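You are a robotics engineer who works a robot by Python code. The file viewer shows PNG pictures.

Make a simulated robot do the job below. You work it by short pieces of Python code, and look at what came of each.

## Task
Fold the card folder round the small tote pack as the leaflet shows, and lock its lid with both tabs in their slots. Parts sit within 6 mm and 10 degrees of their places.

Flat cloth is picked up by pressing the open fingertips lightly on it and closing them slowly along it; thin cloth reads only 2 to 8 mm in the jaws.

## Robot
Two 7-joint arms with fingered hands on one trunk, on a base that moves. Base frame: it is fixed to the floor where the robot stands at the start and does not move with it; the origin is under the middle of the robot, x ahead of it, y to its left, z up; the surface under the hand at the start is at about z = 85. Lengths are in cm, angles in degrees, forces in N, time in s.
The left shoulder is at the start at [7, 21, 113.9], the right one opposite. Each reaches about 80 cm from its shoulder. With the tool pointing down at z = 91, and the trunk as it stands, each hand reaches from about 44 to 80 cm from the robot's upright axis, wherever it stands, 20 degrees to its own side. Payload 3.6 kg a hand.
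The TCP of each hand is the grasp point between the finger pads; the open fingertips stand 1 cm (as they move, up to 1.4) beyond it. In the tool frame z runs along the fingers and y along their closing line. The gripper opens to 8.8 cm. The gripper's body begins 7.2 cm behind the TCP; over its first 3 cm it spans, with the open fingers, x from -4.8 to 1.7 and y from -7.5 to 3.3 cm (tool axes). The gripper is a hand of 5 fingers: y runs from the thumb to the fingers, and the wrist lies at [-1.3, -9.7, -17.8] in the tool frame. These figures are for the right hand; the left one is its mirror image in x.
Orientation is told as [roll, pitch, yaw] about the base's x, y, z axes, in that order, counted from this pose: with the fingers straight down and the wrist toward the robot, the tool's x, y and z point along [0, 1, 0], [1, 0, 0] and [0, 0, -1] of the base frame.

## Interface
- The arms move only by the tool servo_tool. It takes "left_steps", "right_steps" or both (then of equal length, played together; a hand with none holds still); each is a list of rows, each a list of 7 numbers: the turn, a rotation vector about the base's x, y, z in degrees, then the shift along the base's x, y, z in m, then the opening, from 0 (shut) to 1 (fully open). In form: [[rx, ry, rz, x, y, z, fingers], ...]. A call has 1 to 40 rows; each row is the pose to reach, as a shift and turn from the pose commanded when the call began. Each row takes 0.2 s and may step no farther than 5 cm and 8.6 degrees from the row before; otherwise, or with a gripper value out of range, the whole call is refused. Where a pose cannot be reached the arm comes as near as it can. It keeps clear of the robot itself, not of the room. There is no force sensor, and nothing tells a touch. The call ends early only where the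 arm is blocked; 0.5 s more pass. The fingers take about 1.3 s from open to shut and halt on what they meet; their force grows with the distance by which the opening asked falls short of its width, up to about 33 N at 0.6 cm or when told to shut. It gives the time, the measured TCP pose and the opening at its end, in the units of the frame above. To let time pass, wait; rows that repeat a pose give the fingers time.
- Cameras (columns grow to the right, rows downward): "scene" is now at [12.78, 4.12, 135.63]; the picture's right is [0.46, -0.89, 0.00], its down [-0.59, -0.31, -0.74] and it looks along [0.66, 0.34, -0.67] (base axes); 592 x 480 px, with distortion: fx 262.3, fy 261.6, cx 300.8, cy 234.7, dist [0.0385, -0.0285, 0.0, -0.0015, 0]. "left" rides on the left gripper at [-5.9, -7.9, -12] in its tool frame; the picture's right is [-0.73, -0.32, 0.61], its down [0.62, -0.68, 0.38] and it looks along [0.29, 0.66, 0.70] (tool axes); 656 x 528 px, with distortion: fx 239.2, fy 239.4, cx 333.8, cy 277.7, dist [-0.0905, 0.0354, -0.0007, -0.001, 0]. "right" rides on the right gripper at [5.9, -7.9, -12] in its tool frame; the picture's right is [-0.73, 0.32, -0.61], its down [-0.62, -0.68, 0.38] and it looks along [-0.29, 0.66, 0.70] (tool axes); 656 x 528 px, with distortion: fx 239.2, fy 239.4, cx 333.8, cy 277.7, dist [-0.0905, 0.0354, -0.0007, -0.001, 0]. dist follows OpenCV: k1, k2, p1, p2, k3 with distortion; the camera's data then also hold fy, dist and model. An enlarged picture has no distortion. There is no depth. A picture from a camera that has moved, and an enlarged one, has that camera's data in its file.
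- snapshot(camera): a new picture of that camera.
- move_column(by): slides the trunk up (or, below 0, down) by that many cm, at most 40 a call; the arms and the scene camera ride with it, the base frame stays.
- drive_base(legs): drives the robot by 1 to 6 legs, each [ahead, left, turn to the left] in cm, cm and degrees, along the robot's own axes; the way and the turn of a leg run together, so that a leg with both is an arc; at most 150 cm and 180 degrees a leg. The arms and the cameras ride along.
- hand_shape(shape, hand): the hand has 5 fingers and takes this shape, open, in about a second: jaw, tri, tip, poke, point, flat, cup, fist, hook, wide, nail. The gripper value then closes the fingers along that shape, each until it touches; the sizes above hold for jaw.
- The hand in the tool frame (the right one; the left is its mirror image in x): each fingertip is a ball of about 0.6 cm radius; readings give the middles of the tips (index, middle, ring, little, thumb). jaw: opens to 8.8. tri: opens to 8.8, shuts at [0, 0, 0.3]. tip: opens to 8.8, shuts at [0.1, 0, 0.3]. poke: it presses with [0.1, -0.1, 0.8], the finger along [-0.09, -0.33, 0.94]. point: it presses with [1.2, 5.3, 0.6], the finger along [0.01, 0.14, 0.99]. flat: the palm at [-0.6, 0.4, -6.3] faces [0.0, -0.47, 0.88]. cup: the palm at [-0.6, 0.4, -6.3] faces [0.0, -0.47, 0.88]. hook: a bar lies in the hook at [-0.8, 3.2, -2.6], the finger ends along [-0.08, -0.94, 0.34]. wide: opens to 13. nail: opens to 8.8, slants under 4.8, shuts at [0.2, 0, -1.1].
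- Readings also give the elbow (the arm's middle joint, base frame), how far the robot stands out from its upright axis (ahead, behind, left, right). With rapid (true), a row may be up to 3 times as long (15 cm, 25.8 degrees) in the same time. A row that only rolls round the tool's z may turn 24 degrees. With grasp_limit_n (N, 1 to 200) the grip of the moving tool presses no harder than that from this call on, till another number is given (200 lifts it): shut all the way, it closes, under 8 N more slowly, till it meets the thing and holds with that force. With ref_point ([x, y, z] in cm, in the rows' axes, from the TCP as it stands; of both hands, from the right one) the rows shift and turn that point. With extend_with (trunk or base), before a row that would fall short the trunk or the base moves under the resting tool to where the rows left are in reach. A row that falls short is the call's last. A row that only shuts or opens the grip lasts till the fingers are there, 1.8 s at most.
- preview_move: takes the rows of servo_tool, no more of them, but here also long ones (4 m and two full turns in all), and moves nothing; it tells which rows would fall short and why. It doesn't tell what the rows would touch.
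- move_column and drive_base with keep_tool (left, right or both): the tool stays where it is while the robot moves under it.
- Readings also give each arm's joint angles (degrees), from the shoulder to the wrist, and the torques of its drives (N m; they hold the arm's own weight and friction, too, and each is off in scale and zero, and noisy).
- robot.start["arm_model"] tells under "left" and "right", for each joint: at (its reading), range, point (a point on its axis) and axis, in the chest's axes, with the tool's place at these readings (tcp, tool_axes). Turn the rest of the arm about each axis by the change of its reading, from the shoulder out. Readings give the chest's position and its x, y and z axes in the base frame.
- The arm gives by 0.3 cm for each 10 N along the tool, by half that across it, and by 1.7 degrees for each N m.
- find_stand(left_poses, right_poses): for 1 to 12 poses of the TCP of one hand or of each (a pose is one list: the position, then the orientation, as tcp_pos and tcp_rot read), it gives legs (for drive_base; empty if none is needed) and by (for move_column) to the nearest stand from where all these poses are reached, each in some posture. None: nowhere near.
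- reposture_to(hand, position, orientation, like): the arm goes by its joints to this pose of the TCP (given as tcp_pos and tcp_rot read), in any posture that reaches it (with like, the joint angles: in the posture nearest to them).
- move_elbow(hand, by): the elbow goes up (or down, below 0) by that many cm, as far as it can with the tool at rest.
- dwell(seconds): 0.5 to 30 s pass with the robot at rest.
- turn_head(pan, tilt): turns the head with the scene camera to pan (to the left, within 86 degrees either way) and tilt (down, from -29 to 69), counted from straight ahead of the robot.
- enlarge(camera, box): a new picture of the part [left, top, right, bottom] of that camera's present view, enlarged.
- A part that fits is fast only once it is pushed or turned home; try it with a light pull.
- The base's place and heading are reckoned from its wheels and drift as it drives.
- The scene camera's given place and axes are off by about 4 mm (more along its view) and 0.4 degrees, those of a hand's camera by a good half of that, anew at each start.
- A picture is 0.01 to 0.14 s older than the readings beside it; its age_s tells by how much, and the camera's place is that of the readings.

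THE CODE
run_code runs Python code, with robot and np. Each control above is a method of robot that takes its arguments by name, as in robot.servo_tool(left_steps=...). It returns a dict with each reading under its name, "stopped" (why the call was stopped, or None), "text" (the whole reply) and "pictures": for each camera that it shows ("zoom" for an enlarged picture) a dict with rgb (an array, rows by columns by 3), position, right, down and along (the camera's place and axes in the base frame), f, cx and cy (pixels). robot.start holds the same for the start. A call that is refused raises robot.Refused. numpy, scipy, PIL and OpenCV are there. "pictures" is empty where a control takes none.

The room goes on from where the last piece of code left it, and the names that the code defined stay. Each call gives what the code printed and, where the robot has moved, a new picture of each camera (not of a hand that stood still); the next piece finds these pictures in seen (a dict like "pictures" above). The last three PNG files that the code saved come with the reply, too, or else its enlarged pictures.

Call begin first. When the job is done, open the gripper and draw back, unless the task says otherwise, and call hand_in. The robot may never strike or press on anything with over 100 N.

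Request:
begin()

```text
The code runs in /workdir/runs/start0.
time_s: 0.0
left_tcp_pos: [39.73, 40.62, 115.77]
left_tcp_rot: [0.0, 0.0, 0.0]
left_finger_gap: 8.77
left_shape: jaw
left_fingertips: [[-0.53, 4.9, 0.16], [0.97, 4.96, 0.2], [2.3, 4.95, -0.06], [3.62, 4.76, -1.6], [0.04, -5.01, 0.15]]
left_joint angles: [33.4, 113.3, -8.7, 116.1, 106.4, -69.2, 21.9]
left_joint torques: [3.71, 7.69, 5.35, -3.18, -0.23, 0.42, 0.0]
left_elbow: [3.19, 49.6, 125.36]
right_tcp_pos: [46.71, 7.38, 111.37]
right_tcp_rot: [0.0, 0.0, 0.0]
right_finger_gap: 8.75
right_shape: jaw
right_fingertips: [[0.45, 4.84, 0.23], [-0.9, 4.99, 0.29], [-2.36, 5.03, 0.03], [-3.62, 4.77, -1.56], [-0.01, -4.97, 0.11]]
right_joint angles: [126.0, 8.6, -99.3, 99.5, 87.3, -80.8, 91.3]
right_joint torques: [12.44, 2.07, 4.51, -3.02, -0.54, -0.09, -0.09]
right_elbow: [31.95, -22.55, 131.53]
trunk travel left (down, up): [-67.5, 26.5]
robot x, y, heading: [-0.05, -0.23, 0.0]
stands out: [53.2, 26.7, 56.9, 28.0]
chest position: [0.29, 0.31, 113.89]
chest axes: [[1.0, 0.0, -0.002], [0.0, 1.0, -0.0017], [0.002, 0.0017, 1.0]]
head pan, tilt: [27.4, 41.9]
at 0 s; pictures: scene, right, left
```

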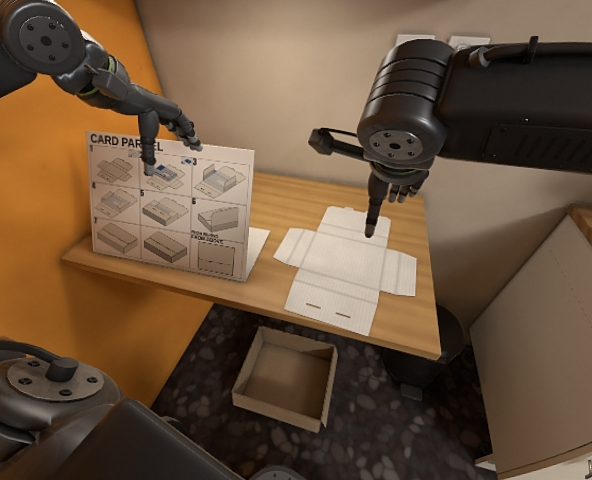

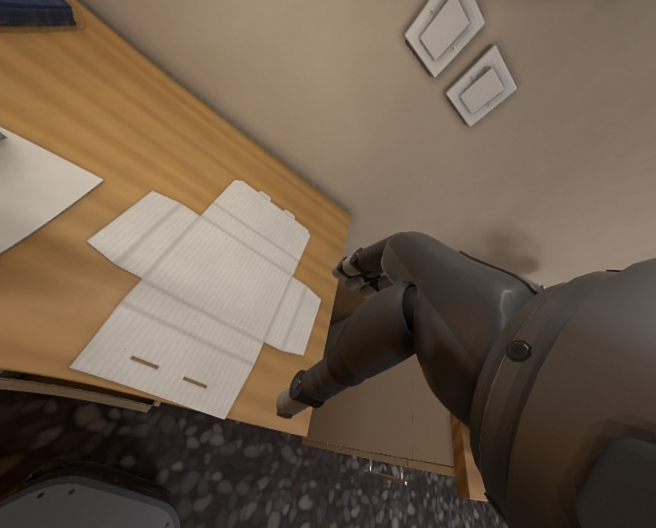

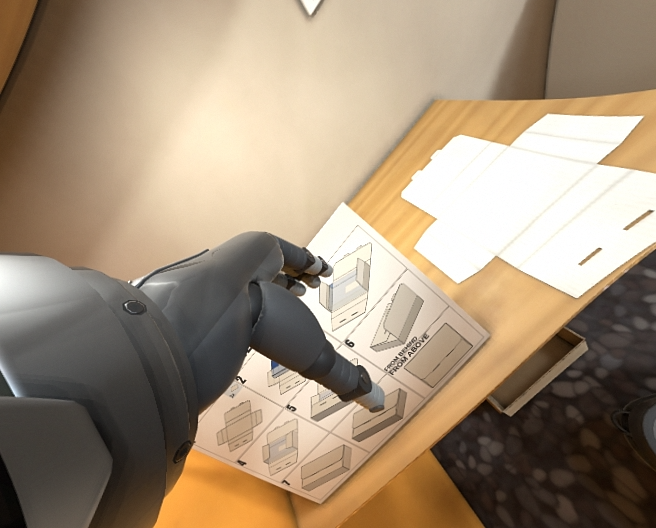

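```python
print(robot.start.keys())
print(robot.start['arm_model'])
r=robot.enlarge(camera='scene', box=[80,120,270,290])
print(r['text'])
r=robot.enlarge(camera='scene', box=[260,190,440,350])
```

```text
dict_keys(['stopped', 'text', 'time_s', 'left_tcp_pos', 'left_tcp_rot', 'left_finger_gap', 'left_shape', 'left_fingertips', 'left_joint angles', 'left_joint torques', 'left_elbow', 'right_tcp_pos', 'right_tcp_rot', 'right_finger_gap', 'right_shape', 'right_fingertips', 'right_joint angles', 'right_joint torques', 'right_elbow', 'trunk travel left (down, up)', 'robot x, y, heading', 'stands out', 'chest position', 'chest axes', 'head pan, tilt', 'pictures', 'arm_model'])
{'left': {'at': [33.4, 113.28, -8.75, 116.08, 106.43, -69.2, 21.94], 'range': [[-66.0, 170.0], [-23.0, 147.0], [-147.0, 147.0], [2.0, 144.0], [-164.0, 164.0], [-81.0, 81.0], [-172.0, 172.0]], 'point': [[6.78, 14.04, 0.05], [6.78, 20.84, 0.06], [4.77, 29.29, 3.11], [2.71, 49.17, 11.47], [11.73, 48.39, 15.12], [29.66, 41.45, 19.88], [32.98, 41.46, 15.49]], 'axis': [[0.0, -1.0, -0.0017], [0.8338, -0.0009, 0.5521], [0.2182, -0.9181, -0.331], [0.3745, 0.392, -0.8403], [-0.9054, 0.3502, -0.2401], [-0.2979, -0.9268, -0.2286], [-0.6043, -0.0023, 0.7967]], 'slides': [False, False, False, False, False, False, False], 'tcp': [39.4, 40.24, 2.12], 'tool_axes': [[0.0002, 1.0, 0.0029], [1.0, -0.0002, 0.0031], [0.0031, 0.0029, -1.0]]}, 'right': {'at': [125.98, 8.6, -99.26, 99.48, 87.34, -80.83, 91.33], 'range': [[-66.0, 170.0], [-23.0, 147.0], [-147.0, 147.0], [2.0, 144.0], [-164.0, 164.0], [-81.0, 81.0], [-172.0, 172.0]], 'point': [[6.78, -14.43, 0.0], [6.78, -21.22, -0.01], [14.13, -22.61, 5.35], [31.91, -23.0, 17.73], [35.05, -13.76, 18.11], [36.62, 5.79, 15.4], [39.95, 5.81, 11.02]], 'axis': [[0.0, -1.0, -0.0017],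 [0.5891, 0.0014, -0.808], [0.7989, -0.1506, 0.5823], [-0.562, 0.1578, 0.8119], [0.0796, 0.9874, -0.1368], [0.7963, 0.0196, 0.6046], [0.6046, 0.0023, -0.7965]], 'slides': [False, False, False, False, False, False, False], 'tcp': [46.38, 7.11, -2.34], 'tool_axes': [[0.0015, 1.0, 0.004], [1.0, -0.0015, 0.0035], [0.0035, 0.004, -1.0]]}}
2.85 times; it has an f, cx and cy of its own
at 0 s; pictures: 002_zoom.png, 003_zoom.png
```

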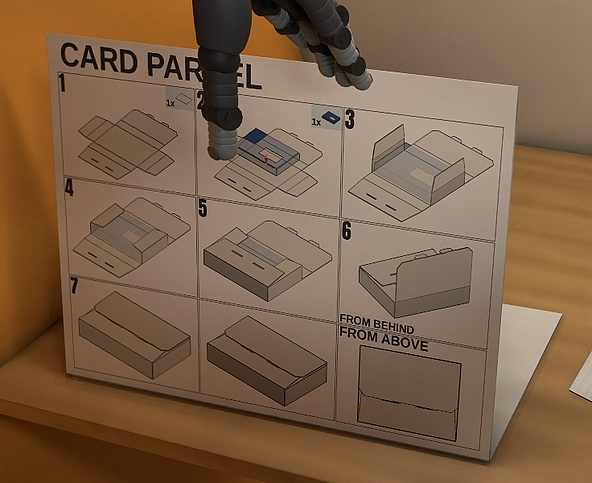

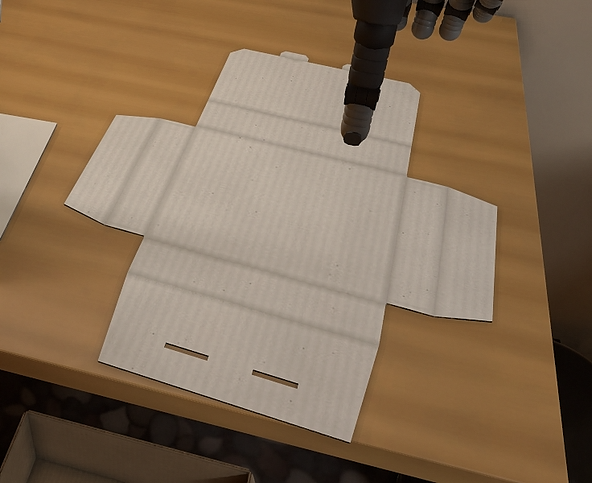

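```python
r=robot.enlarge(camera='scene', box=[88,140,180,215])
r=robot.enlarge(camera='scene', box=[170,150,262,225])
r=robot.enlarge(camera='scene', box=[88,200,180,275])
```

```text
at 0 s; pictures: 004_zoom.png, 005_zoom.png, 006_zoom.png
```

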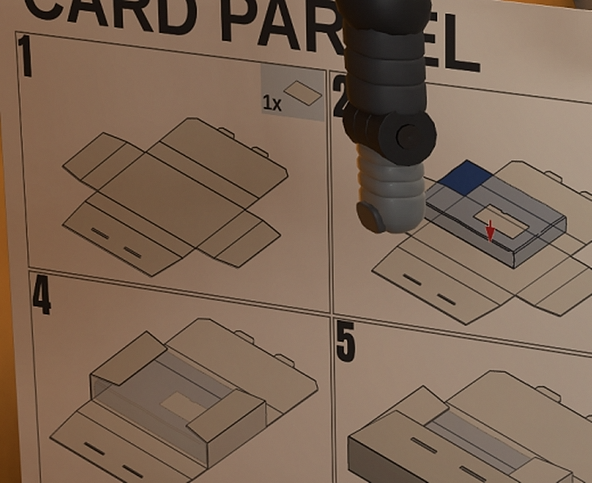

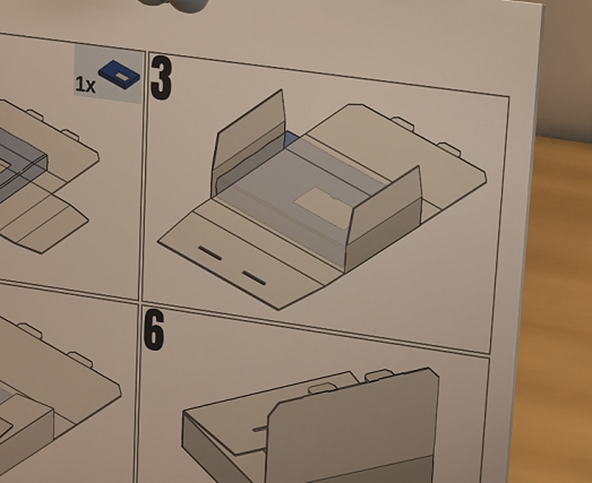

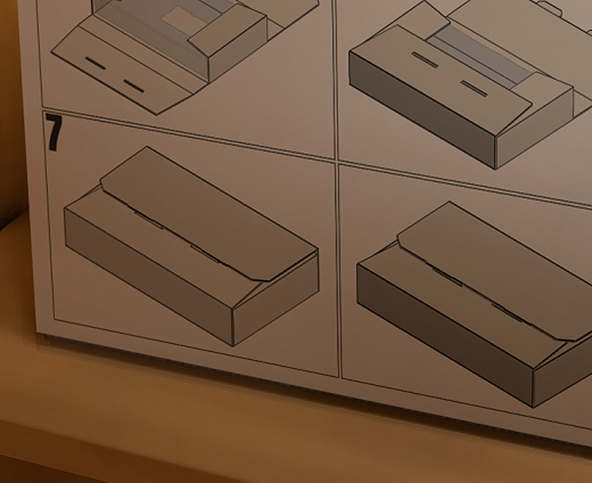

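```python
r=robot.enlarge(camera='scene', box=[165,200,262,285])
r=robot.enlarge(camera='left', box=[300,220,490,400])
r=robot.enlarge(camera='right', box=[0,0,160,130])
```

```text
at 0 s; pictures: 007_zoom.png, 008_zoom.png, 009_zoom.png
```

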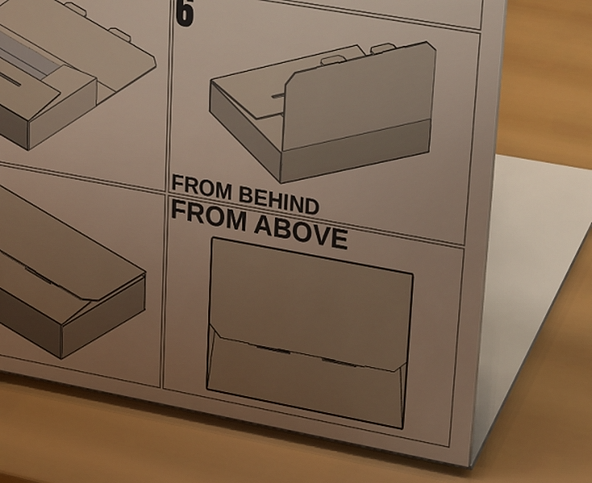

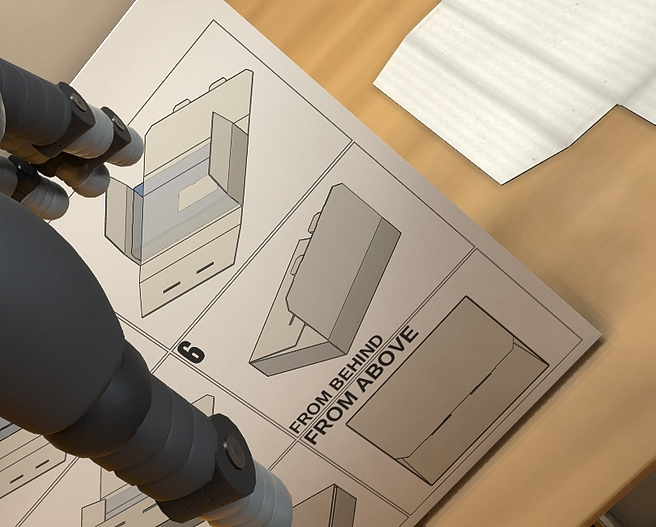

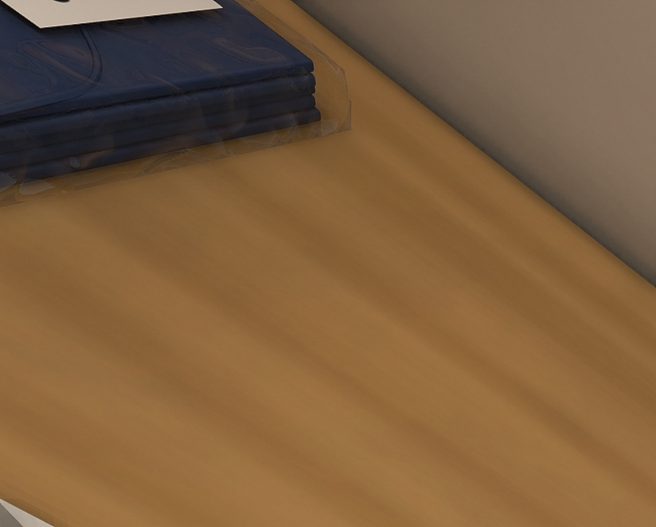

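```python
import cv2, numpy as np
from PIL import Image, ImageDraw
from scipy.spatial.transform import Rotation as Rot
np.set_printoptions(precision=2, suppress=True, linewidth=160)
P0=robot.start['pictures']
for k,v in P0.items():
    print(k,{a:(b if a!='rgb' else b.shape) for a,b in v.items()})
def camK(p):
    return np.array([[p['f'],0,p['cx']],[0,p.get('fy',p['f']),p['cy']],[0,0,1.]]), np.array(p.get('dist',[0,0,0,0,0]),float)
def camR(p):
    return np.array([p['right'],p['down'],p['along']],float).T
def ray(p,u,v):
    K,d=camK(p)
    n=cv2.undistortPointsIter(np.array([[[u,v]]],float),K,d,None,None,(cv2.TERM_CRITERIA_COUNT|cv2.TERM_CRITERIA_EPS,100,1e-9))[0,0]
    r=camR(p)@np.array([n[0],n[1],1.])
    return np.array(p['position'],float), r/np.linalg.norm(r)
def onz(p,u,v,z):
    o,r=ray(p,u,v); return o+r*(z-o[2])/r[2]
def proj(p,X):
    X=np.atleast_2d(np.array(X,float)); K,d=camK(p)
    c=(X-np.array(p['position']))@np.linalg.inv(camR(p)).T
    uv,_=cv2.projectPoints(c,np.zeros(3),np.zeros(3),K,d)
    return uv[:,0,:]
def tri(obs):
    A=np.zeros((3,3));b=np.zeros(3)
    rs=[ray(*o) for o in obs]
    for o,r in rs:
        M=np.eye(3)-np.outer(r,r);A+=M;b+=M@o
    X=np.linalg.solve(A,b)
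    return X,[float(np.linalg.norm(np.cross(X-o,r))) for o,r in rs]
def ortho(p,z,x0,x1,y0,y1,s=20,name=None,grid=True):
    # top view: up = +x, left = +y
    xs=np.arange(x1,x0,-1/s); ys=np.arange(y1,y0,-1/s)
    YY,XX=np.meshgrid(ys,xs)
    pts=np.stack([XX.ravel(),YY.ravel(),np.full(XX.size,z)],1)
    uv=proj(p,pts).reshape(XX.shape+(2,)).astype(np.float32)
    im=cv2.remap(np.array(p['rgb']),uv[...,0],uv[...,1],cv2.INTER_CUBIC)
    if grid:
        im=im.copy()
        for x in range(int(np.ceil(x0/5))*5,int(x1)+1,5):
            r=int(round((x1-x)*s)); ov=im.copy(); cv2.line(ov,(0,r),(im.shape[1],r),(0,160,255),1); im=cv2.addWeighted(im,.6,ov,.4,0); cv2.putText(im,str(x),(2,r-2),0,0.4,(255,0,0),1)
        for y in range(int(np.ceil(y0/5))*5,int(y1)+1,5):
            c=int(round((y1-y)*s)); ov=im.copy(); cv2.line(ov,(c,0),(c,im.shape[0]),(0,160,255),1); im=cv2.addWeighted(im,.6,ov,.4,0); cv2.putText(im,str(y),(c+2,10),0,0.4,(255,0,0),1)
    if name: Image.fromarray(im).save(name)
    return im
ortho(P0['scene'],85,25,90,-20,60,12,'o1.png')
ortho(P0['right'],85,25,90,-20,60,12,'o2.png')
ortho(P0['left'],85,25,90,-20,60,12,'o3.png')
```

```text
scene {'position': array([ 12.78,   4.12, 135.63]), 'right': array([ 0.46, -0.89,  0.  ]), 'down': array([-0.59, -0.31, -0.74]), 'along': array([ 0.66,  0.34, -0.67]), 'f': 262.3, 'cx': 300.8, 'cy': 234.7, 'fy': 261.6, 'dist': array([ 0.04, -0.03,  0.  , -0.  ,  0.  ]), 'model': 'radial', 'age_s': 0.033, 'rgb': (480, 592, 3)}
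right {'position': array([ 38.9 ,  13.35, 123.34]), 'right': array([ 0.32, -0.73,  0.61]), 'down': array([-0.68, -0.62, -0.38]), 'along': array([ 0.66, -0.29, -0.7 ]), 'f': 239.2, 'cx': 333.8, 'cy': 277.7, 'fy': 239.4, 'dist': array([-0.09,  0.04, -0.  , -0.  ,  0.  ]), 'model': 'radial', 'age_s': 0.015, 'rgb': (528, 656, 3)}
left {'position': array([ 31.86,  34.7 , 127.91]), 'right': array([-0.32, -0.73, -0.61]), 'down': array([-0.68,  0.63, -0.38]), 'along': array([ 0.66,  0.29, -0.7 ]), 'f': 239.2, 'cx': 333.8, 'cy': 277.7, 'fy': 239.4, 'dist': array([-0.09,  0.04, -0.  , -0.  ,  0.  ]), 'model': 'radial', 'age_s': 0.033, 'rgb': (528, 656, 3)}
at 0 s; pictures: o1.png, o2.png, o3.png
```

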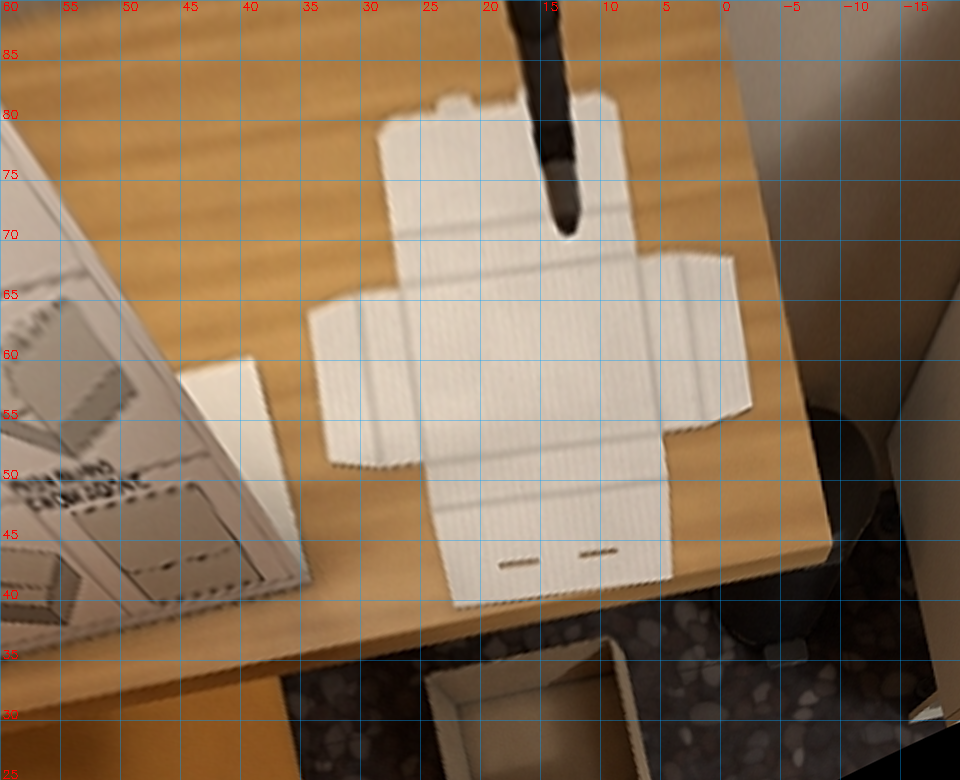

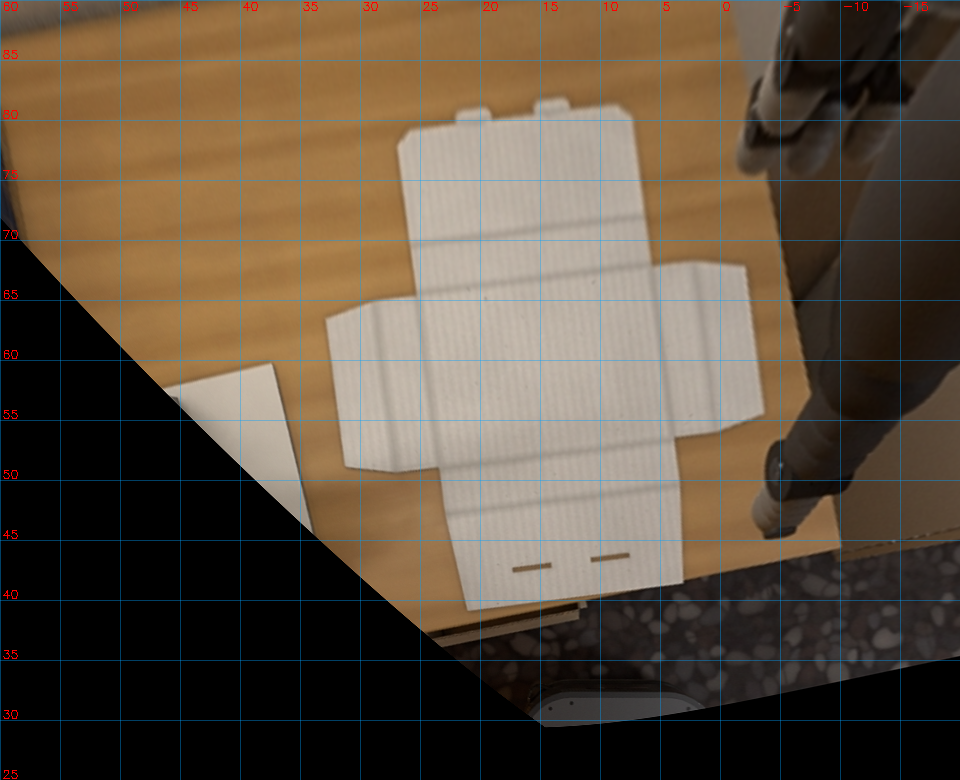

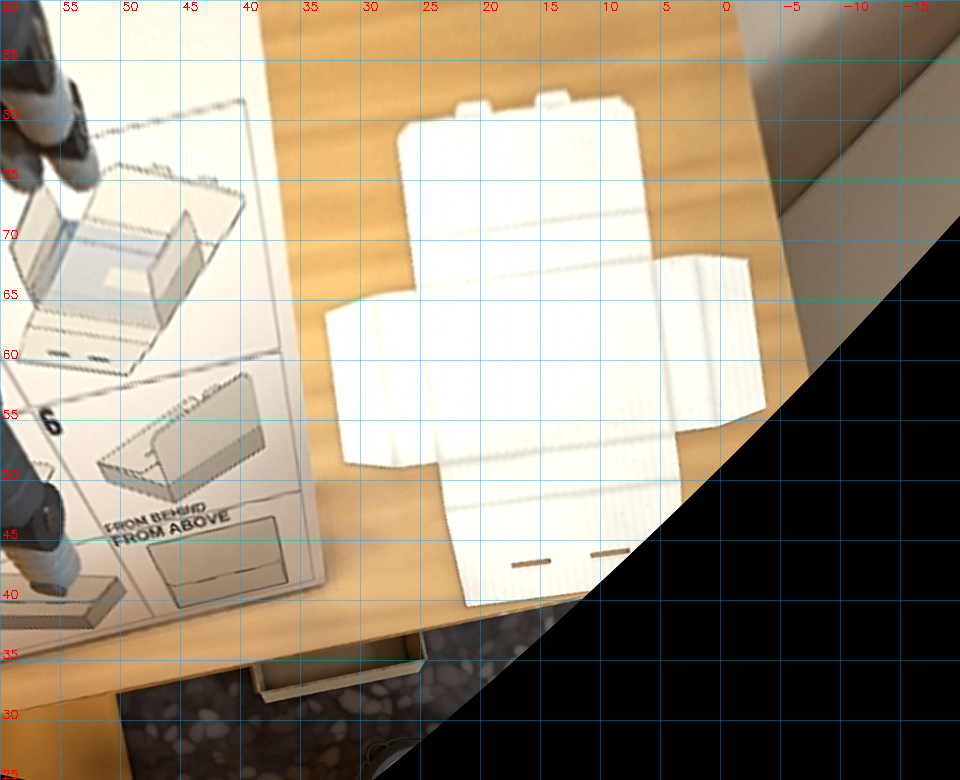

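```python
print(tri([(P0['scene'],254,150),(P0['left'],343,202)]))
print(tri([(P0['scene'],246,281),(P0['left'],490,334)]))
print(tri([(P0['scene'],93,252),(P0['left'],321,502)]))
print(tri([(P0['scene'],270,230),(P0['right'],103,180)]))
print(tri([(P0['scene'],284,309),(P0['right'],70,368),(P0['left'],577,297)]))
print(onz(P0['scene'],62,260,85),onz(P0['scene'],440,355,85),onz(P0['scene'],424,195,85))
r=robot.move_column(by=20)
print(r['text'])
r=robot.turn_head(pan=35,tilt=45)
```

```text
(array([ 54.13,  36.28, 112.51]), [0.007440053999041238, 0.007440053999031569])
(array([41.06, 33.  , 86.57]), [0.13641734861903976, 0.136417348619027])
(array([31.41, 73.86, 85.64]), [0.6859951890713128, 0.6859951890712768])
(array([59.14, 37.42, 86.08]), [0.6624480321807515, 0.6624480321807814])
(array([39.15, 21.25, 85.78]), [0.5074241750233816, 0.4891614359349362, 0.25762821665973096])
[25.83 79.82 85.  ] [44.53 -9.24 85.  ] [100.45   1.7   85.  ]
time_s: 3.1
left_tcp_pos: [39.96, 40.67, 135.61]
left_tcp_rot: [-0.1, 0.1, 0.0]
left_finger_gap: 8.77
left_shape: jaw
left_fingertips: [[-0.53, 4.9, 0.16], [0.97, 4.96, 0.2], [2.3, 4.95, -0.06], [3.62, 4.76, -1.6], [0.04, -5.01, 0.15]]
left_joint angles: [33.5, 113.4, -8.8, 116.1, 106.5, -69.2, 21.9]
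left_joint torques: [3.44, 8.11, 5.63, -3.55, -0.12, 0.36, 0.05]
left_elbow: [2.84, 49.59, 145.3]
right_tcp_pos: [46.84, 7.54, 131.29]
right_tcp_rot: [0.0, 0.1, 0.0]
right_finger_gap: 8.75
right_shape: jaw
right_fingertips: [[0.45, 4.84, 0.23], [-0.9, 4.99, 0.29], [-2.36, 5.03, 0.03], [-3.62, 4.77, -1.56], [-0.01, -4.97, 0.11]]
right_joint angles: [126.0, 8.6, -99.2, 99.4, 87.4, -80.9, 91.2]
right_joint torques: [12.88, 1.87, 4.59, -3.22, -0.49, -0.16, -0.13]
right_elbow: [32.58, -22.88, 151.37]
trunk travel left (down, up): [-87.5, 6.5]
robot x, y, heading: [-0.05, -0.23, 0.0]
stands out: [53.3, 26.7, 56.9, 27.9]
chest position: [0.37, 0.13, 133.95]
chest axes: [[1.0, 0.0, -0.0021], [0.0, 1.0, -0.0017], [0.0021, 0.0017, 1.0]]
head pan, tilt: [27.4, 41.9]
at 4 s; pictures: scene, right, left
```

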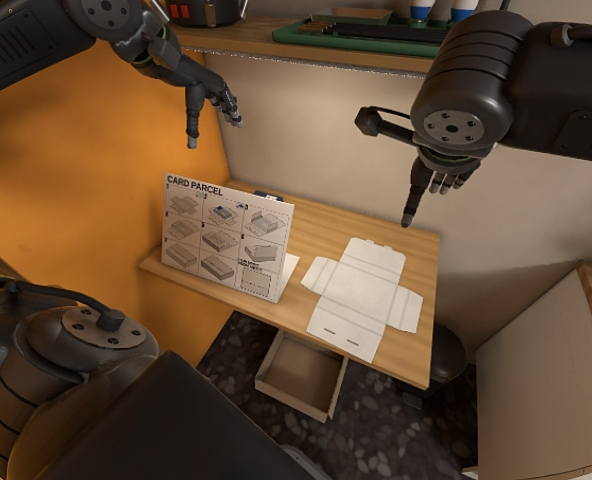

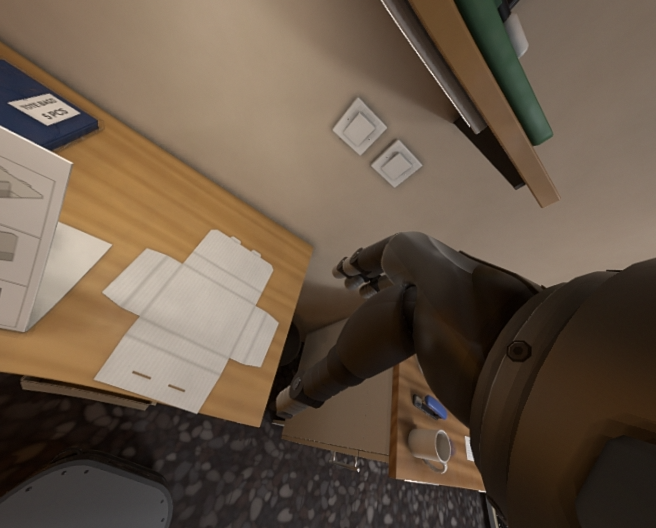

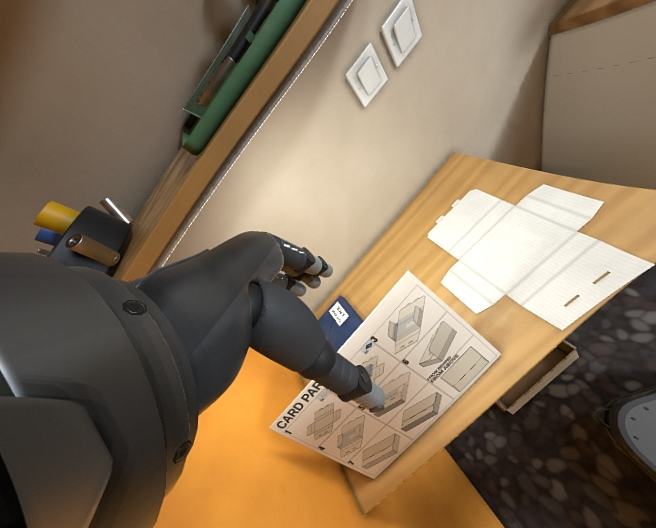

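```python
P1=dict(seen)
S=P1['scene'];Rr=P1['right'];L=P1['left']
print('pack corner',tri([(Rr,97,121),(L,341,296)]))
print('leaflet TL',tri([(S,164,172),(L,270,428)]))
print('leaflet TL',tri([(S,164,172),(P0['scene'],86,130)]))
print('leaflet TR',tri([(S,295,204),(L,409,271),(Rr,72,163),(P0['scene'],254,150)]))
print('table far right',tri([(S,441,234),(L,455,152),(Rr,314,245)]))
print('table near right',tri([(S,429,387),(Rr,261,424),(P0['scene'],440,355)]))
print('table far left',onz(S,231,179,85),'near left',onz(S,139,264,85), tri([(S,139,264),(L,364,513)]))
print('switch',tri([(L,366,74),(Rr,358,126)]),tri([(L,402,32),(Rr,397,163)]))
ortho(S,85,20,110,-20,100,8,'o1.png')
ortho(Rr,88,20,110,-20,100,8,'o2.png')
z=robot.enlarge(camera='right', box=[0,40,130,170])
Image.fromarray(z['pictures']['zoom']['rgb']).save('o3.png')
```

```text
pack corner (array([80.18, 60.31, 87.41]), [0.11633126821278378, 0.1163312682127608])
leaflet TL (array([ 44.57,  74.64, 113.65]), [0.7365139912218005, 0.7365139912218095])
leaflet TL (array([ 45.67,  78.45, 111.87]), [0.10008813167307594, 0.10008813167307222])
leaflet TR (array([ 55.1 ,  36.49, 112.17]), [0.49739619211675523, 0.13998656606637144, 0.666686170254245, 0.4203967290598691])
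table far right (array([96.7 ,  1.91, 87.27]), [0.10007509346512777, 0.3826071584707256, 0.345998653106545])
table near right (array([44.97, -9.64, 84.67]), [0.22178124921660777, 0.553056642250184, 0.34134125395165454])
table far left [80.84 93.4  85.  ] near left [26.73 81.31 85.  ] (array([26.43, 78.  , 87.63]), [0.41754146343253995, 0.4175414634325423])
switch (array([ 95.14,  15.46, 124.63]), [0.2718561387435334, 0.271856138743536]) (array([ 98.85,   3.37, 123.99]), [0.15659582039564315, 0.15659582039560638])
at 4 s; pictures: o1.png, o2.png, o3.png
```

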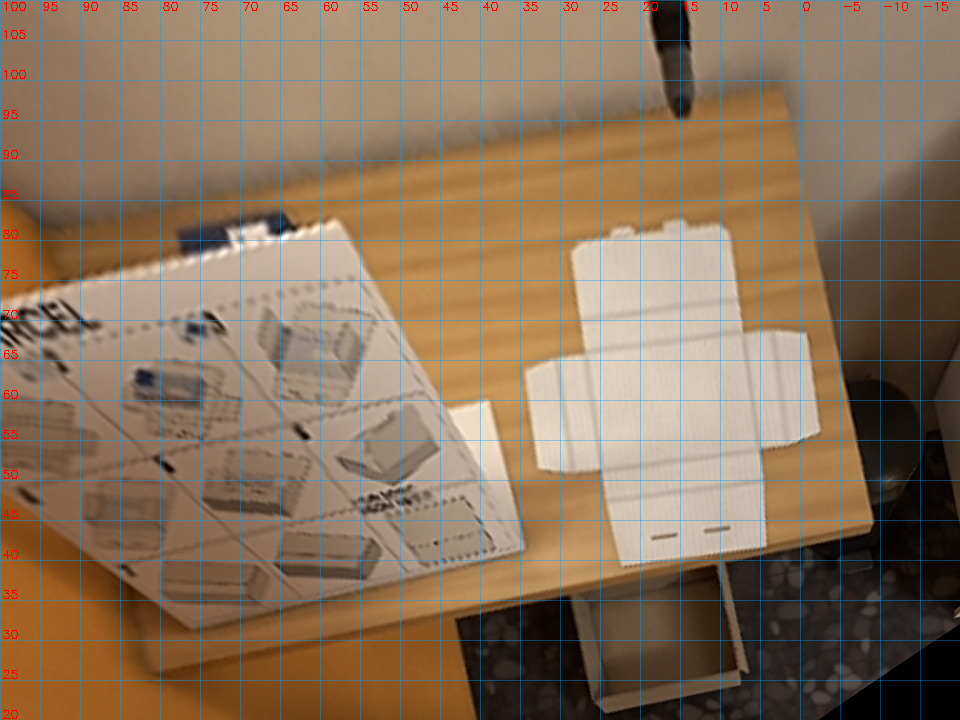

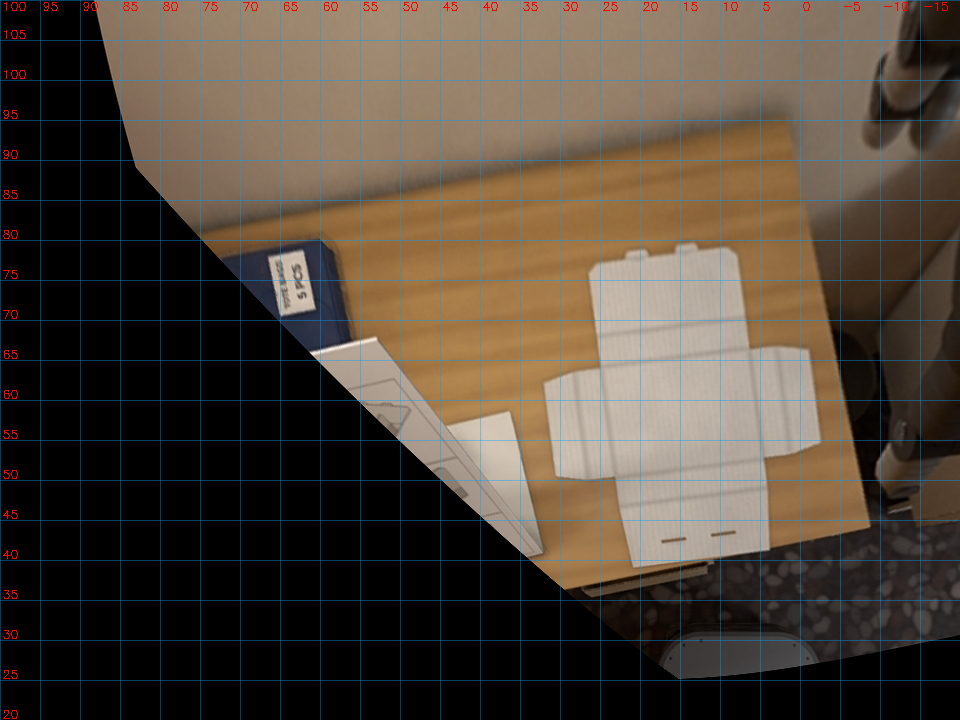

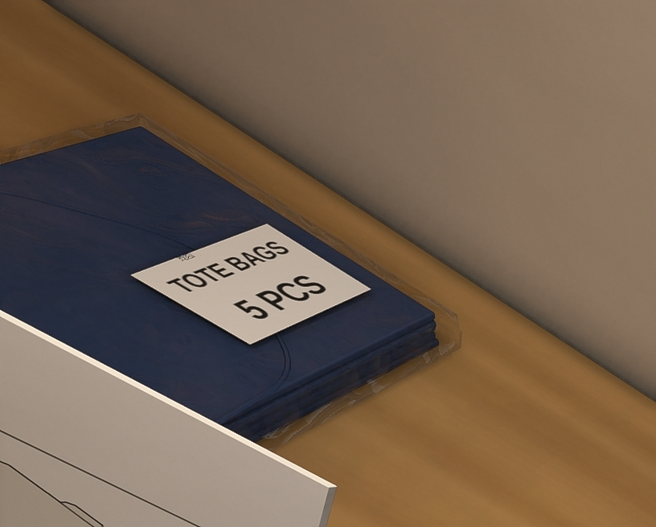

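```python
r=robot.turn_head(pan=35,tilt=15); A=r['pictures']['scene']; Image.fromarray(A['rgb']).save('a1.png')
r=robot.turn_head(pan=-30,tilt=55); B=r['pictures']['scene']; Image.fromarray(B['rgb']).save('a2.png')
r=robot.turn_head(pan=80,tilt=50); C=r['pictures']['scene']; Image.fromarray(C['rgb']).save('a3.png')
r=robot.turn_head(pan=25,tilt=65)
```

```text
Traceback (most recent call last):
  File "code7", line 1, in <module>
    r=robot.turn_head(pan=35,tilt=15); A=r['pictures']['scene']; Image.fromarray(A['rgb']).save('a1.png')
                                         ~~~~~~~~~~~~~^^^^^^^^^
KeyError: 'scene'
at 6 s; pictures: scene
```

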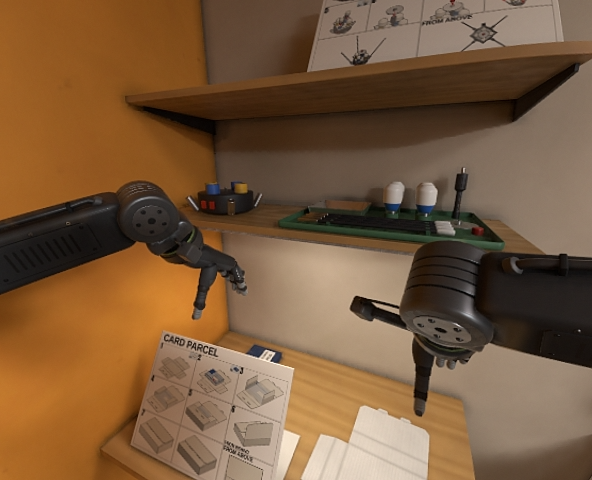

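```python
def snap(c):
    return robot.snapshot(camera=c)['pictures'][c]
def zoom(c,box):
    return robot.enlarge(camera=c,box=[int(b) for b in box])['pictures']['zoom']
def save(p,n): Image.fromarray(p['rgb']).save(n)
A=seen['scene']
r=robot.turn_head(pan=-30,tilt=55); B=snap('scene'); save(B,'a1.png')
r=robot.turn_head(pan=80,tilt=50); C=snap('scene'); save(C,'a2.png')
r=robot.turn_head(pan=25,tilt=65)
# shelf front edge as line: planes from scene and right cameras
def plane(p,a,b):
    o,r1=ray(p,*a);_,r2=ray(p,*b);n=np.cross(r1,r2);n/=np.linalg.norm(n);return n,n@o
o,rr=ray(Rr,541,207)
n,d=plane(A,(200,227),(410,252))
t=(d-n@o)/(n@rr);print('shelf corner bottom',o+t*rr)
```

```text
shelf corner bottom [ 71.77  -8.01 142.72]
at 11 s; pictures: scene, a1.png, a2.png
```

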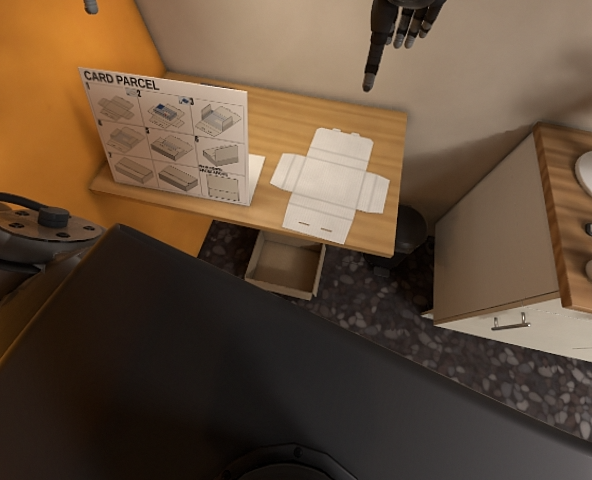

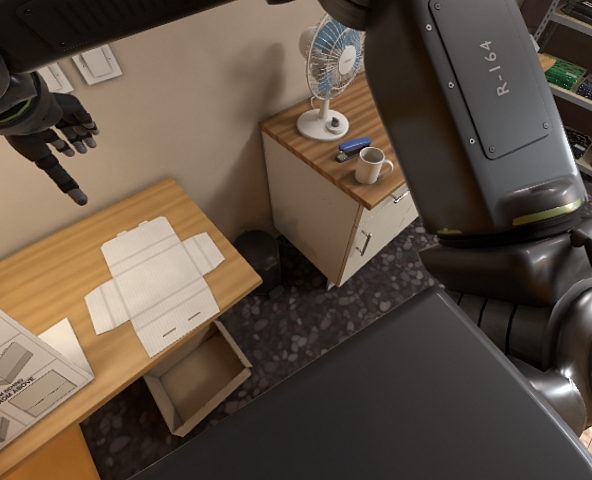

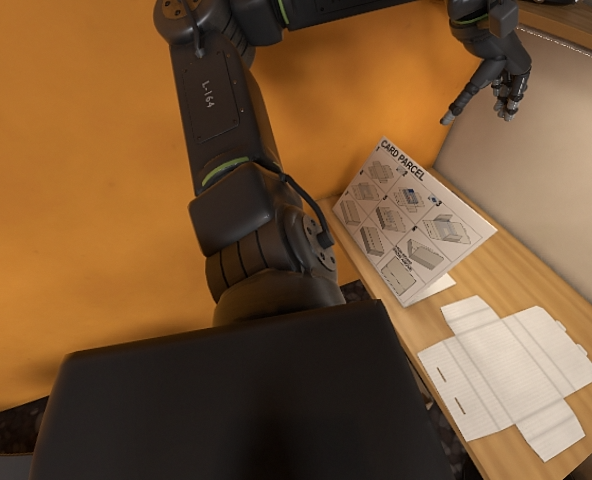

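```python
print('floor box',onz(B,183,437,14),onz(B,251,373,14),onz(B,183,437,0),onz(B,251,373,0))
print('box tri',tri([(B,178,436),(S,255,385),(P0['scene'],232,398)]),tri([(B,251,366),(S,331,419),(P0['scene'],324,428)]))
print('cabinet',onz(B,334,288,0),tri([(B,370,209),(seen['scene'],563,310)]),tri([(B,261,123),(seen['scene'],540,122)]))
R0=np.array([[0,1,0],[1,0,0],[0,0,-1.]]).T
def rpy2R(e): return Rot.from_euler('xyz',e,degrees=True).as_matrix()@R0
def R2rpy(R): return Rot.from_matrix(R@R0.T).as_euler('xyz',degrees=True)
def rot(ax,a):
    ax=np.array(ax,float); return Rot.from_rotvec(ax/np.linalg.norm(ax)*np.radians(a)).as_matrix()
ST={'last':r}
CMD={}
def meas(h,r=None):
    r=r or ST['last']; return np.array(r[h+'_tcp_pos'],float), rpy2R(r[h+'_tcp_rot'])
def sync(h=None,r=None):
    if r is not None: ST['last']=r
    for k in ([h] if h else ['left','right']):
        p,R=meas(k); g=CMD[k][2] if k in CMD else 1.0
        CMD[k]=[p,R,g]
sync()
def rows_for(h,wps,ns):
    p0,Rc,g0=CMD[h]; rows=[]; p,R,g=p0,Rc,g0
    for (p1,R1,g1),n in zip(wps,ns):
        rv=Rot.from_matrix(R1@R.T).as_rotvec()
        for i in range(1,n+1):
            t=i/n; pp=p+(p1-p)*t; RR=Rot.from_rotvec(rv*t).as_matrix()@R
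            rows.append([*np.degrees(Rot.from_matrix(RR@Rc.T).as_rotvec()),*((pp-p0)/100),float(np.clip(g+(g1-g)*t,0,1))])
        p,R,g=p1,R1,g1
    return [[float(x) for x in r] for r in rows]
def fill(h,wps):
    p,R,g=CMD[h]; out=[]
    for w in wps:
        w=list(w)+[None]*(3-len(w))
        p=p if w[0] is None else np.array(w[0],float)
        if w[1] is not None:
            R=np.array(w[1],float); R=rpy2R(R) if R.shape==(3,) else R
        g=g if w[2] is None else w[2]
        out.append((p,R,g))
    return out
def plan(left=None,right=None,v=3.0,w=6.0):
    W={h:fill(h,x) for h,x in (('left',left),('right',right)) if x is not None}
    m=len(next(iter(W.values()))); ns=[1]*m
    for h,wps in W.items():
        p,R,g=CMD[h]
        for i,(p1,R1,g1) in enumerate(wps):
            a=np.degrees(Rot.from_matrix(R1@R.T).magnitude())
            ns[i]=max(ns[i],int(np.ceil(np.linalg.norm(p1-p)/v-1e-6)),int(np.ceil(a/w-1e-6)))
            p,R,g=p1,R1,g1
    return W,ns
def status(r=None,hs=('left','right')):
    r=r or ST['last']
    for h in hs:
        p,R=meas(h,r)
        print(h,'pos',p,'rot',r[h+'_tcp_rot'],'gap',r[h+'_finger_gap'],'err',p-CMD[h][0],'aerr',np.degrees(Rot.from_matrix(R@CMD[h][1].T).as_rotvec()),'\n    elbow',r[h+'_elbow'],'q',r[h+'_joint angles'])
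def go(left=None,right=None,v=3.0,w=6.0,quiet=False,hold=0,**kw):
    W,ns=plan(left,right,v,w)
    full={h:rows_for(h,wps,ns) for h,wps in W.items()}
    for h in full: full[h]+= [full[h][-1]]*hold
    start={h:list(CMD[h]) for h in W}
    N=len(next(iter(full.values())))
    for s in range(0,N,40):
        args={}; ends={}
        for h in W:
            p0,Rs,_=start[h]; pc,Rc,_=CMD[h]; rr=[]
            for x in full[h][s:s+40]:
                pp=p0+np.array(x[3:6])*100; RR=Rot.from_rotvec(np.radians(x[:3])).as_matrix()@Rs
                rr.append([float(a) for a in [*np.degrees(Rot.from_matrix(RR@Rc.T).as_rotvec()),*((pp-pc)/100),x[6]]])
            args[h+'_steps']=rr; ends[h]=[pp,RR,x[6]]
        r=robot.servo_tool(**args,**kw); ST['last']=r
        for h in W: CMD[h]=ends[h]
        short=('short' in r['text']) 
        if r['stopped'] or short:
            print('STOPPED',r['stopped']); print('\n'.join(l for l in r['text'].split('\n') if not l.startswith(('left_','right_','chest','trunk','robot x','stands','head'))))
            status(r,list(W))
            for h in W: sync(h)
            raise RuntimeError('move ended early')
    if not quiet: status(r,list(W))
    return r
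def prev(left=None,right=None,v=5,w=8.5):
    W,ns=plan(left,right,v,w)
    if sum(ns)>40: ns=[max(1,int(n*40/sum(ns))) for n in ns]
    r=robot.preview_move(**{h+'_steps':rows_for(h,wps,ns) for h,wps in W.items()})
    print(r['text']); return r
# arm model
AM=robot.start['arm_model']
def fk(h,q):
    m=AM[h]; pts=[np.array(x,float) for x in m['point']]; axs=[np.array(x,float) for x in m['axis']]
    R=np.eye(3); t=np.zeros(3); out=[]; oa=[]
    for i in range(7):
        out.append(R@pts[i]+t); oa.append(R@axs[i])
        Ri=rot(axs[i],q[i]-m['at'][i]); t=R@(pts[i]-Ri@pts[i])+t; R=R@Ri
    return R@np.array(m['tcp'])+t, R@np.array(m['tool_axes']).T, np.array(out), np.array(oa)
print(fk('left',r['left_joint angles'])[0]+r['chest position'], r['left_tcp_pos'])
prev(left=[([56,56,121],[0,0,0])])
```

```text
floor box [30.91 41.78 14.  ] [38.65  7.67 14.  ] [32.84 46.31  0.  ] [41.36  8.77  0.  ]
box tri (array([32.05, 45.48, 10.94]), [1.1534886992255664, 0.7359393540373398, 0.7099044541696098]) (array([ 46.86,   8.78, -16.94]), [1.0968576862791934, 0.6087888728931108, 0.501555121652615])
cabinet [ 58.86 -55.02   0.  ] (array([ 51.  , -54.87,  82.31]), [1.077129715068236, 1.0771297150682118]) (array([133.04, -49.44,  73.3 ]), [0.0790886606516073, 0.07908866065161542])
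[ 39.74  40.35 136.17] [39.89, 40.56, 135.83]
every row is in reach
left fingertips at the last pose, as now bent (base frame): [[60.7, 55.5, 120.8], [60.8, 56.9, 120.7], [60.8, 58.3, 121.0], [60.6, 59.6, 122.6], [50.8, 56.0, 120.9]]
at 11 s; pictures: scene
```

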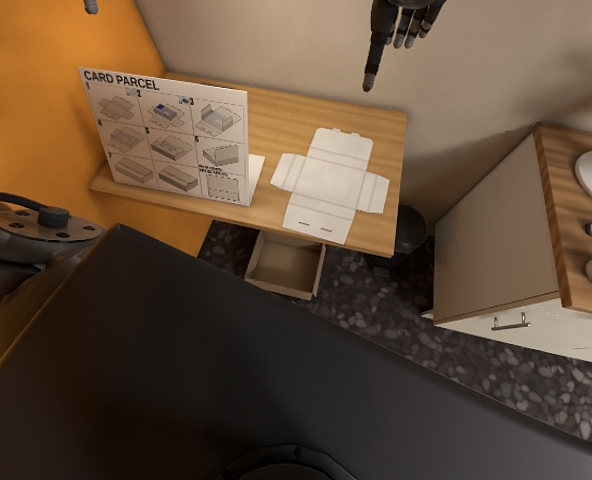

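```python
r=robot.turn_head(pan=35,tilt=40)
go(left=[([50,58,124],[0,0,15])],v=2.5)
```

```text
left pos [ 49.92  57.96 123.93] rot [0.2, -0.2, 14.9] gap 8.77 err [-0.08 -0.04 -0.07] aerr [ 0.24 -0.14 -0.1 ] 
    elbow [10.91, 50.7, 141.22] q [-9.3, 103.7, 8.0, 82.4, 96.2, -53.6, 11.9]
at 16 s; pictures: scene, left
```

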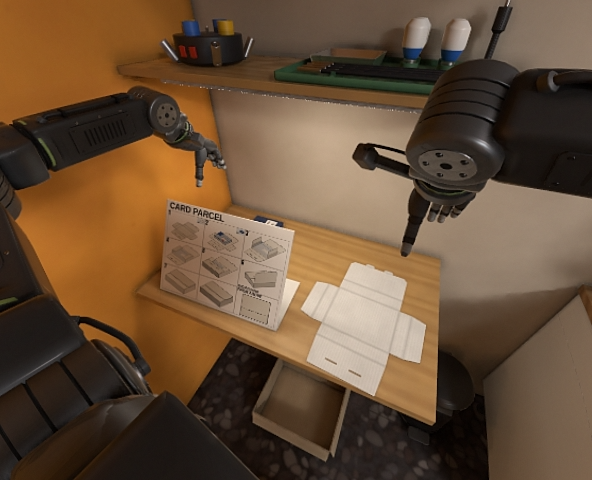

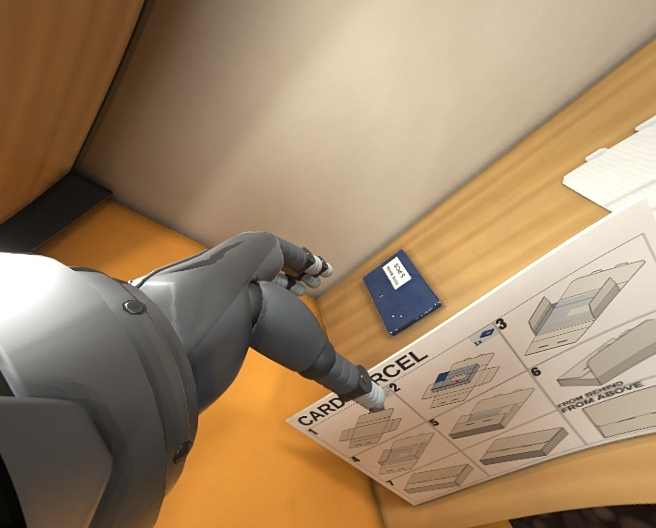

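```python
Z1=zoom('left',[345,235,460,345]); save(Z1,'a1.png')
Z2=zoom('left',[520,250,656,440]); save(Z2,'a2.png')
ortho(Z1,88.3,55,85,50,80,25,'a3.png')
```

```text
at 16 s; pictures: a1.png, a2.png, a3.png
```

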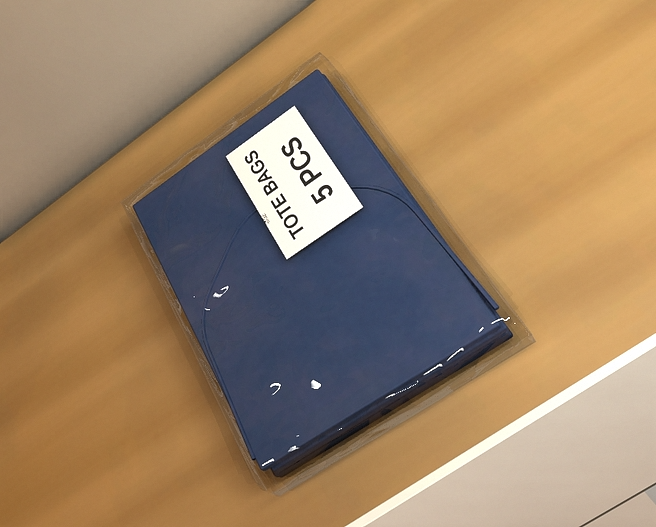

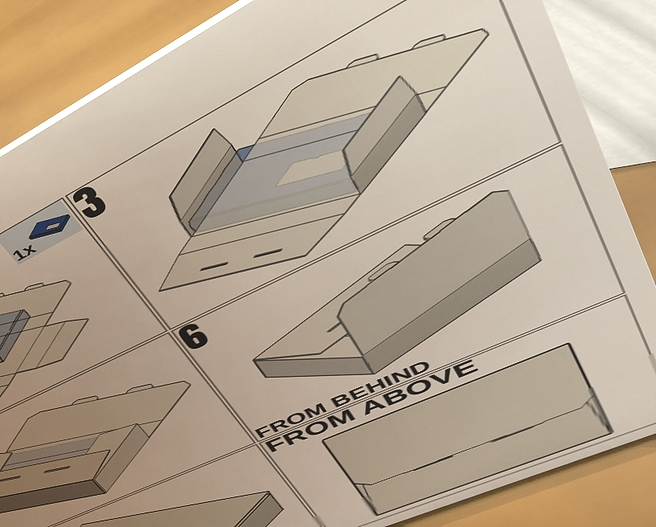

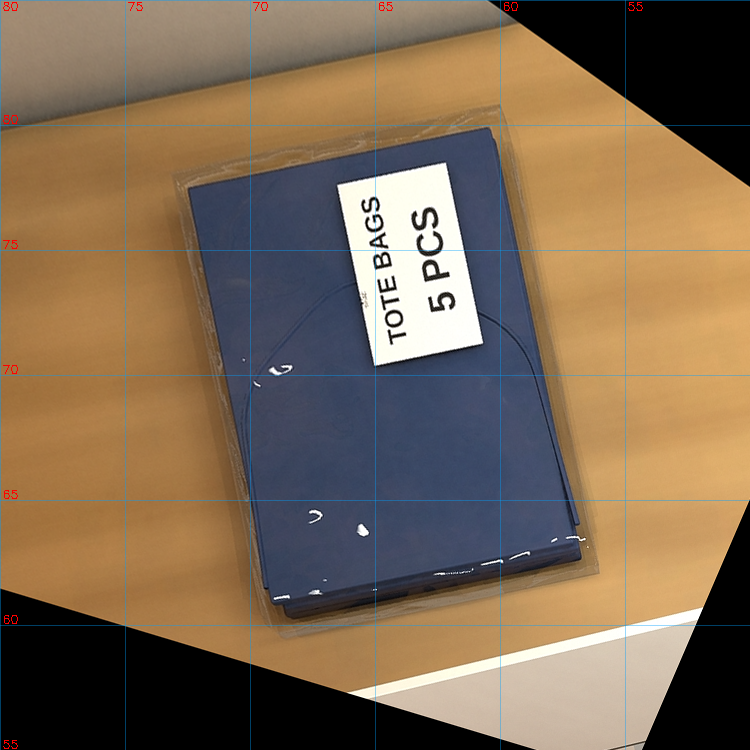

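```python
Z0=z['pictures']['zoom']
for n,a,b in [('blueFL',(142,127),(133,205)),('blueFR',(433,313),(318,69)),('l1',(131,273),(287,259)),('l2',(268,223),(226,154)),('l3',(371,290),(297,106)),('l4',(251,345),(362,207)),('bagFL',(140,114),(124,204)),('bagFR',(459,317),(320,53))]:
    print(n,tri([(Z0,*a),(Z1,*b)]))
for zz in (85,85.5,86):
    print(zz,'bag bottom NL,NR',onz(Z1,276,494,zz),onz(Z1,536,341,zz),'FR',onz(Z0,461,346,zz))
r=robot.hand_shape(shape='wide',hand='right'); ST['last']=r; print(r['right_fingertips'],r['right_finger_gap'])
```

```text
blueFL (array([78.18, 72.88, 87.4 ]), [0.03643550382869995, 0.03643550382868216])
blueFR (array([80.62, 60.6 , 87.34]), [0.010731425406977881, 0.010731425407003248])
l1 (array([70.69, 65.15, 87.85]), [0.05329993877962962, 0.0532999387796276])
l2 (array([78.07, 66.62, 87.83]), [0.017267580558132378, 0.017267580558143175])
l3 (array([78.85, 62.21, 87.72]), [0.04766554214367431, 0.047665542143666716])
l4 (array([71.73, 60.91, 87.52]), [0.0017223570941420222, 0.0017223570941296083])
bagFL (array([78.53, 73.38, 87.54]), [0.12458769446210187, 0.12458769446210961])
bagFR (array([81.75, 60.27, 87.06]), [0.033815517215182125, 0.03381551721520186])
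85 bag bottom NL,NR [60.7  70.05 85.  ] [63.36 56.42 85.  ] FR [81.76 60.34 85.  ]
85.5 bag bottom NL,NR [60.53 69.85 85.5 ] [63.16 56.36 85.5 ] FR [81.39 59.94 85.5 ]
86 bag bottom NL,NR [60.36 69.65 86.  ] [62.97 56.3  86.  ] FR [81.02 59.54 86.  ]
[[0.51, 7.12, -1.23], [-0.92, 6.95, -0.98], [-2.39, 6.86, -1.22], [-3.87, 6.28, -2.9], [-0.17, -7.03, -1.22]] 12.81
at 17 s; pictures: scene, right
```

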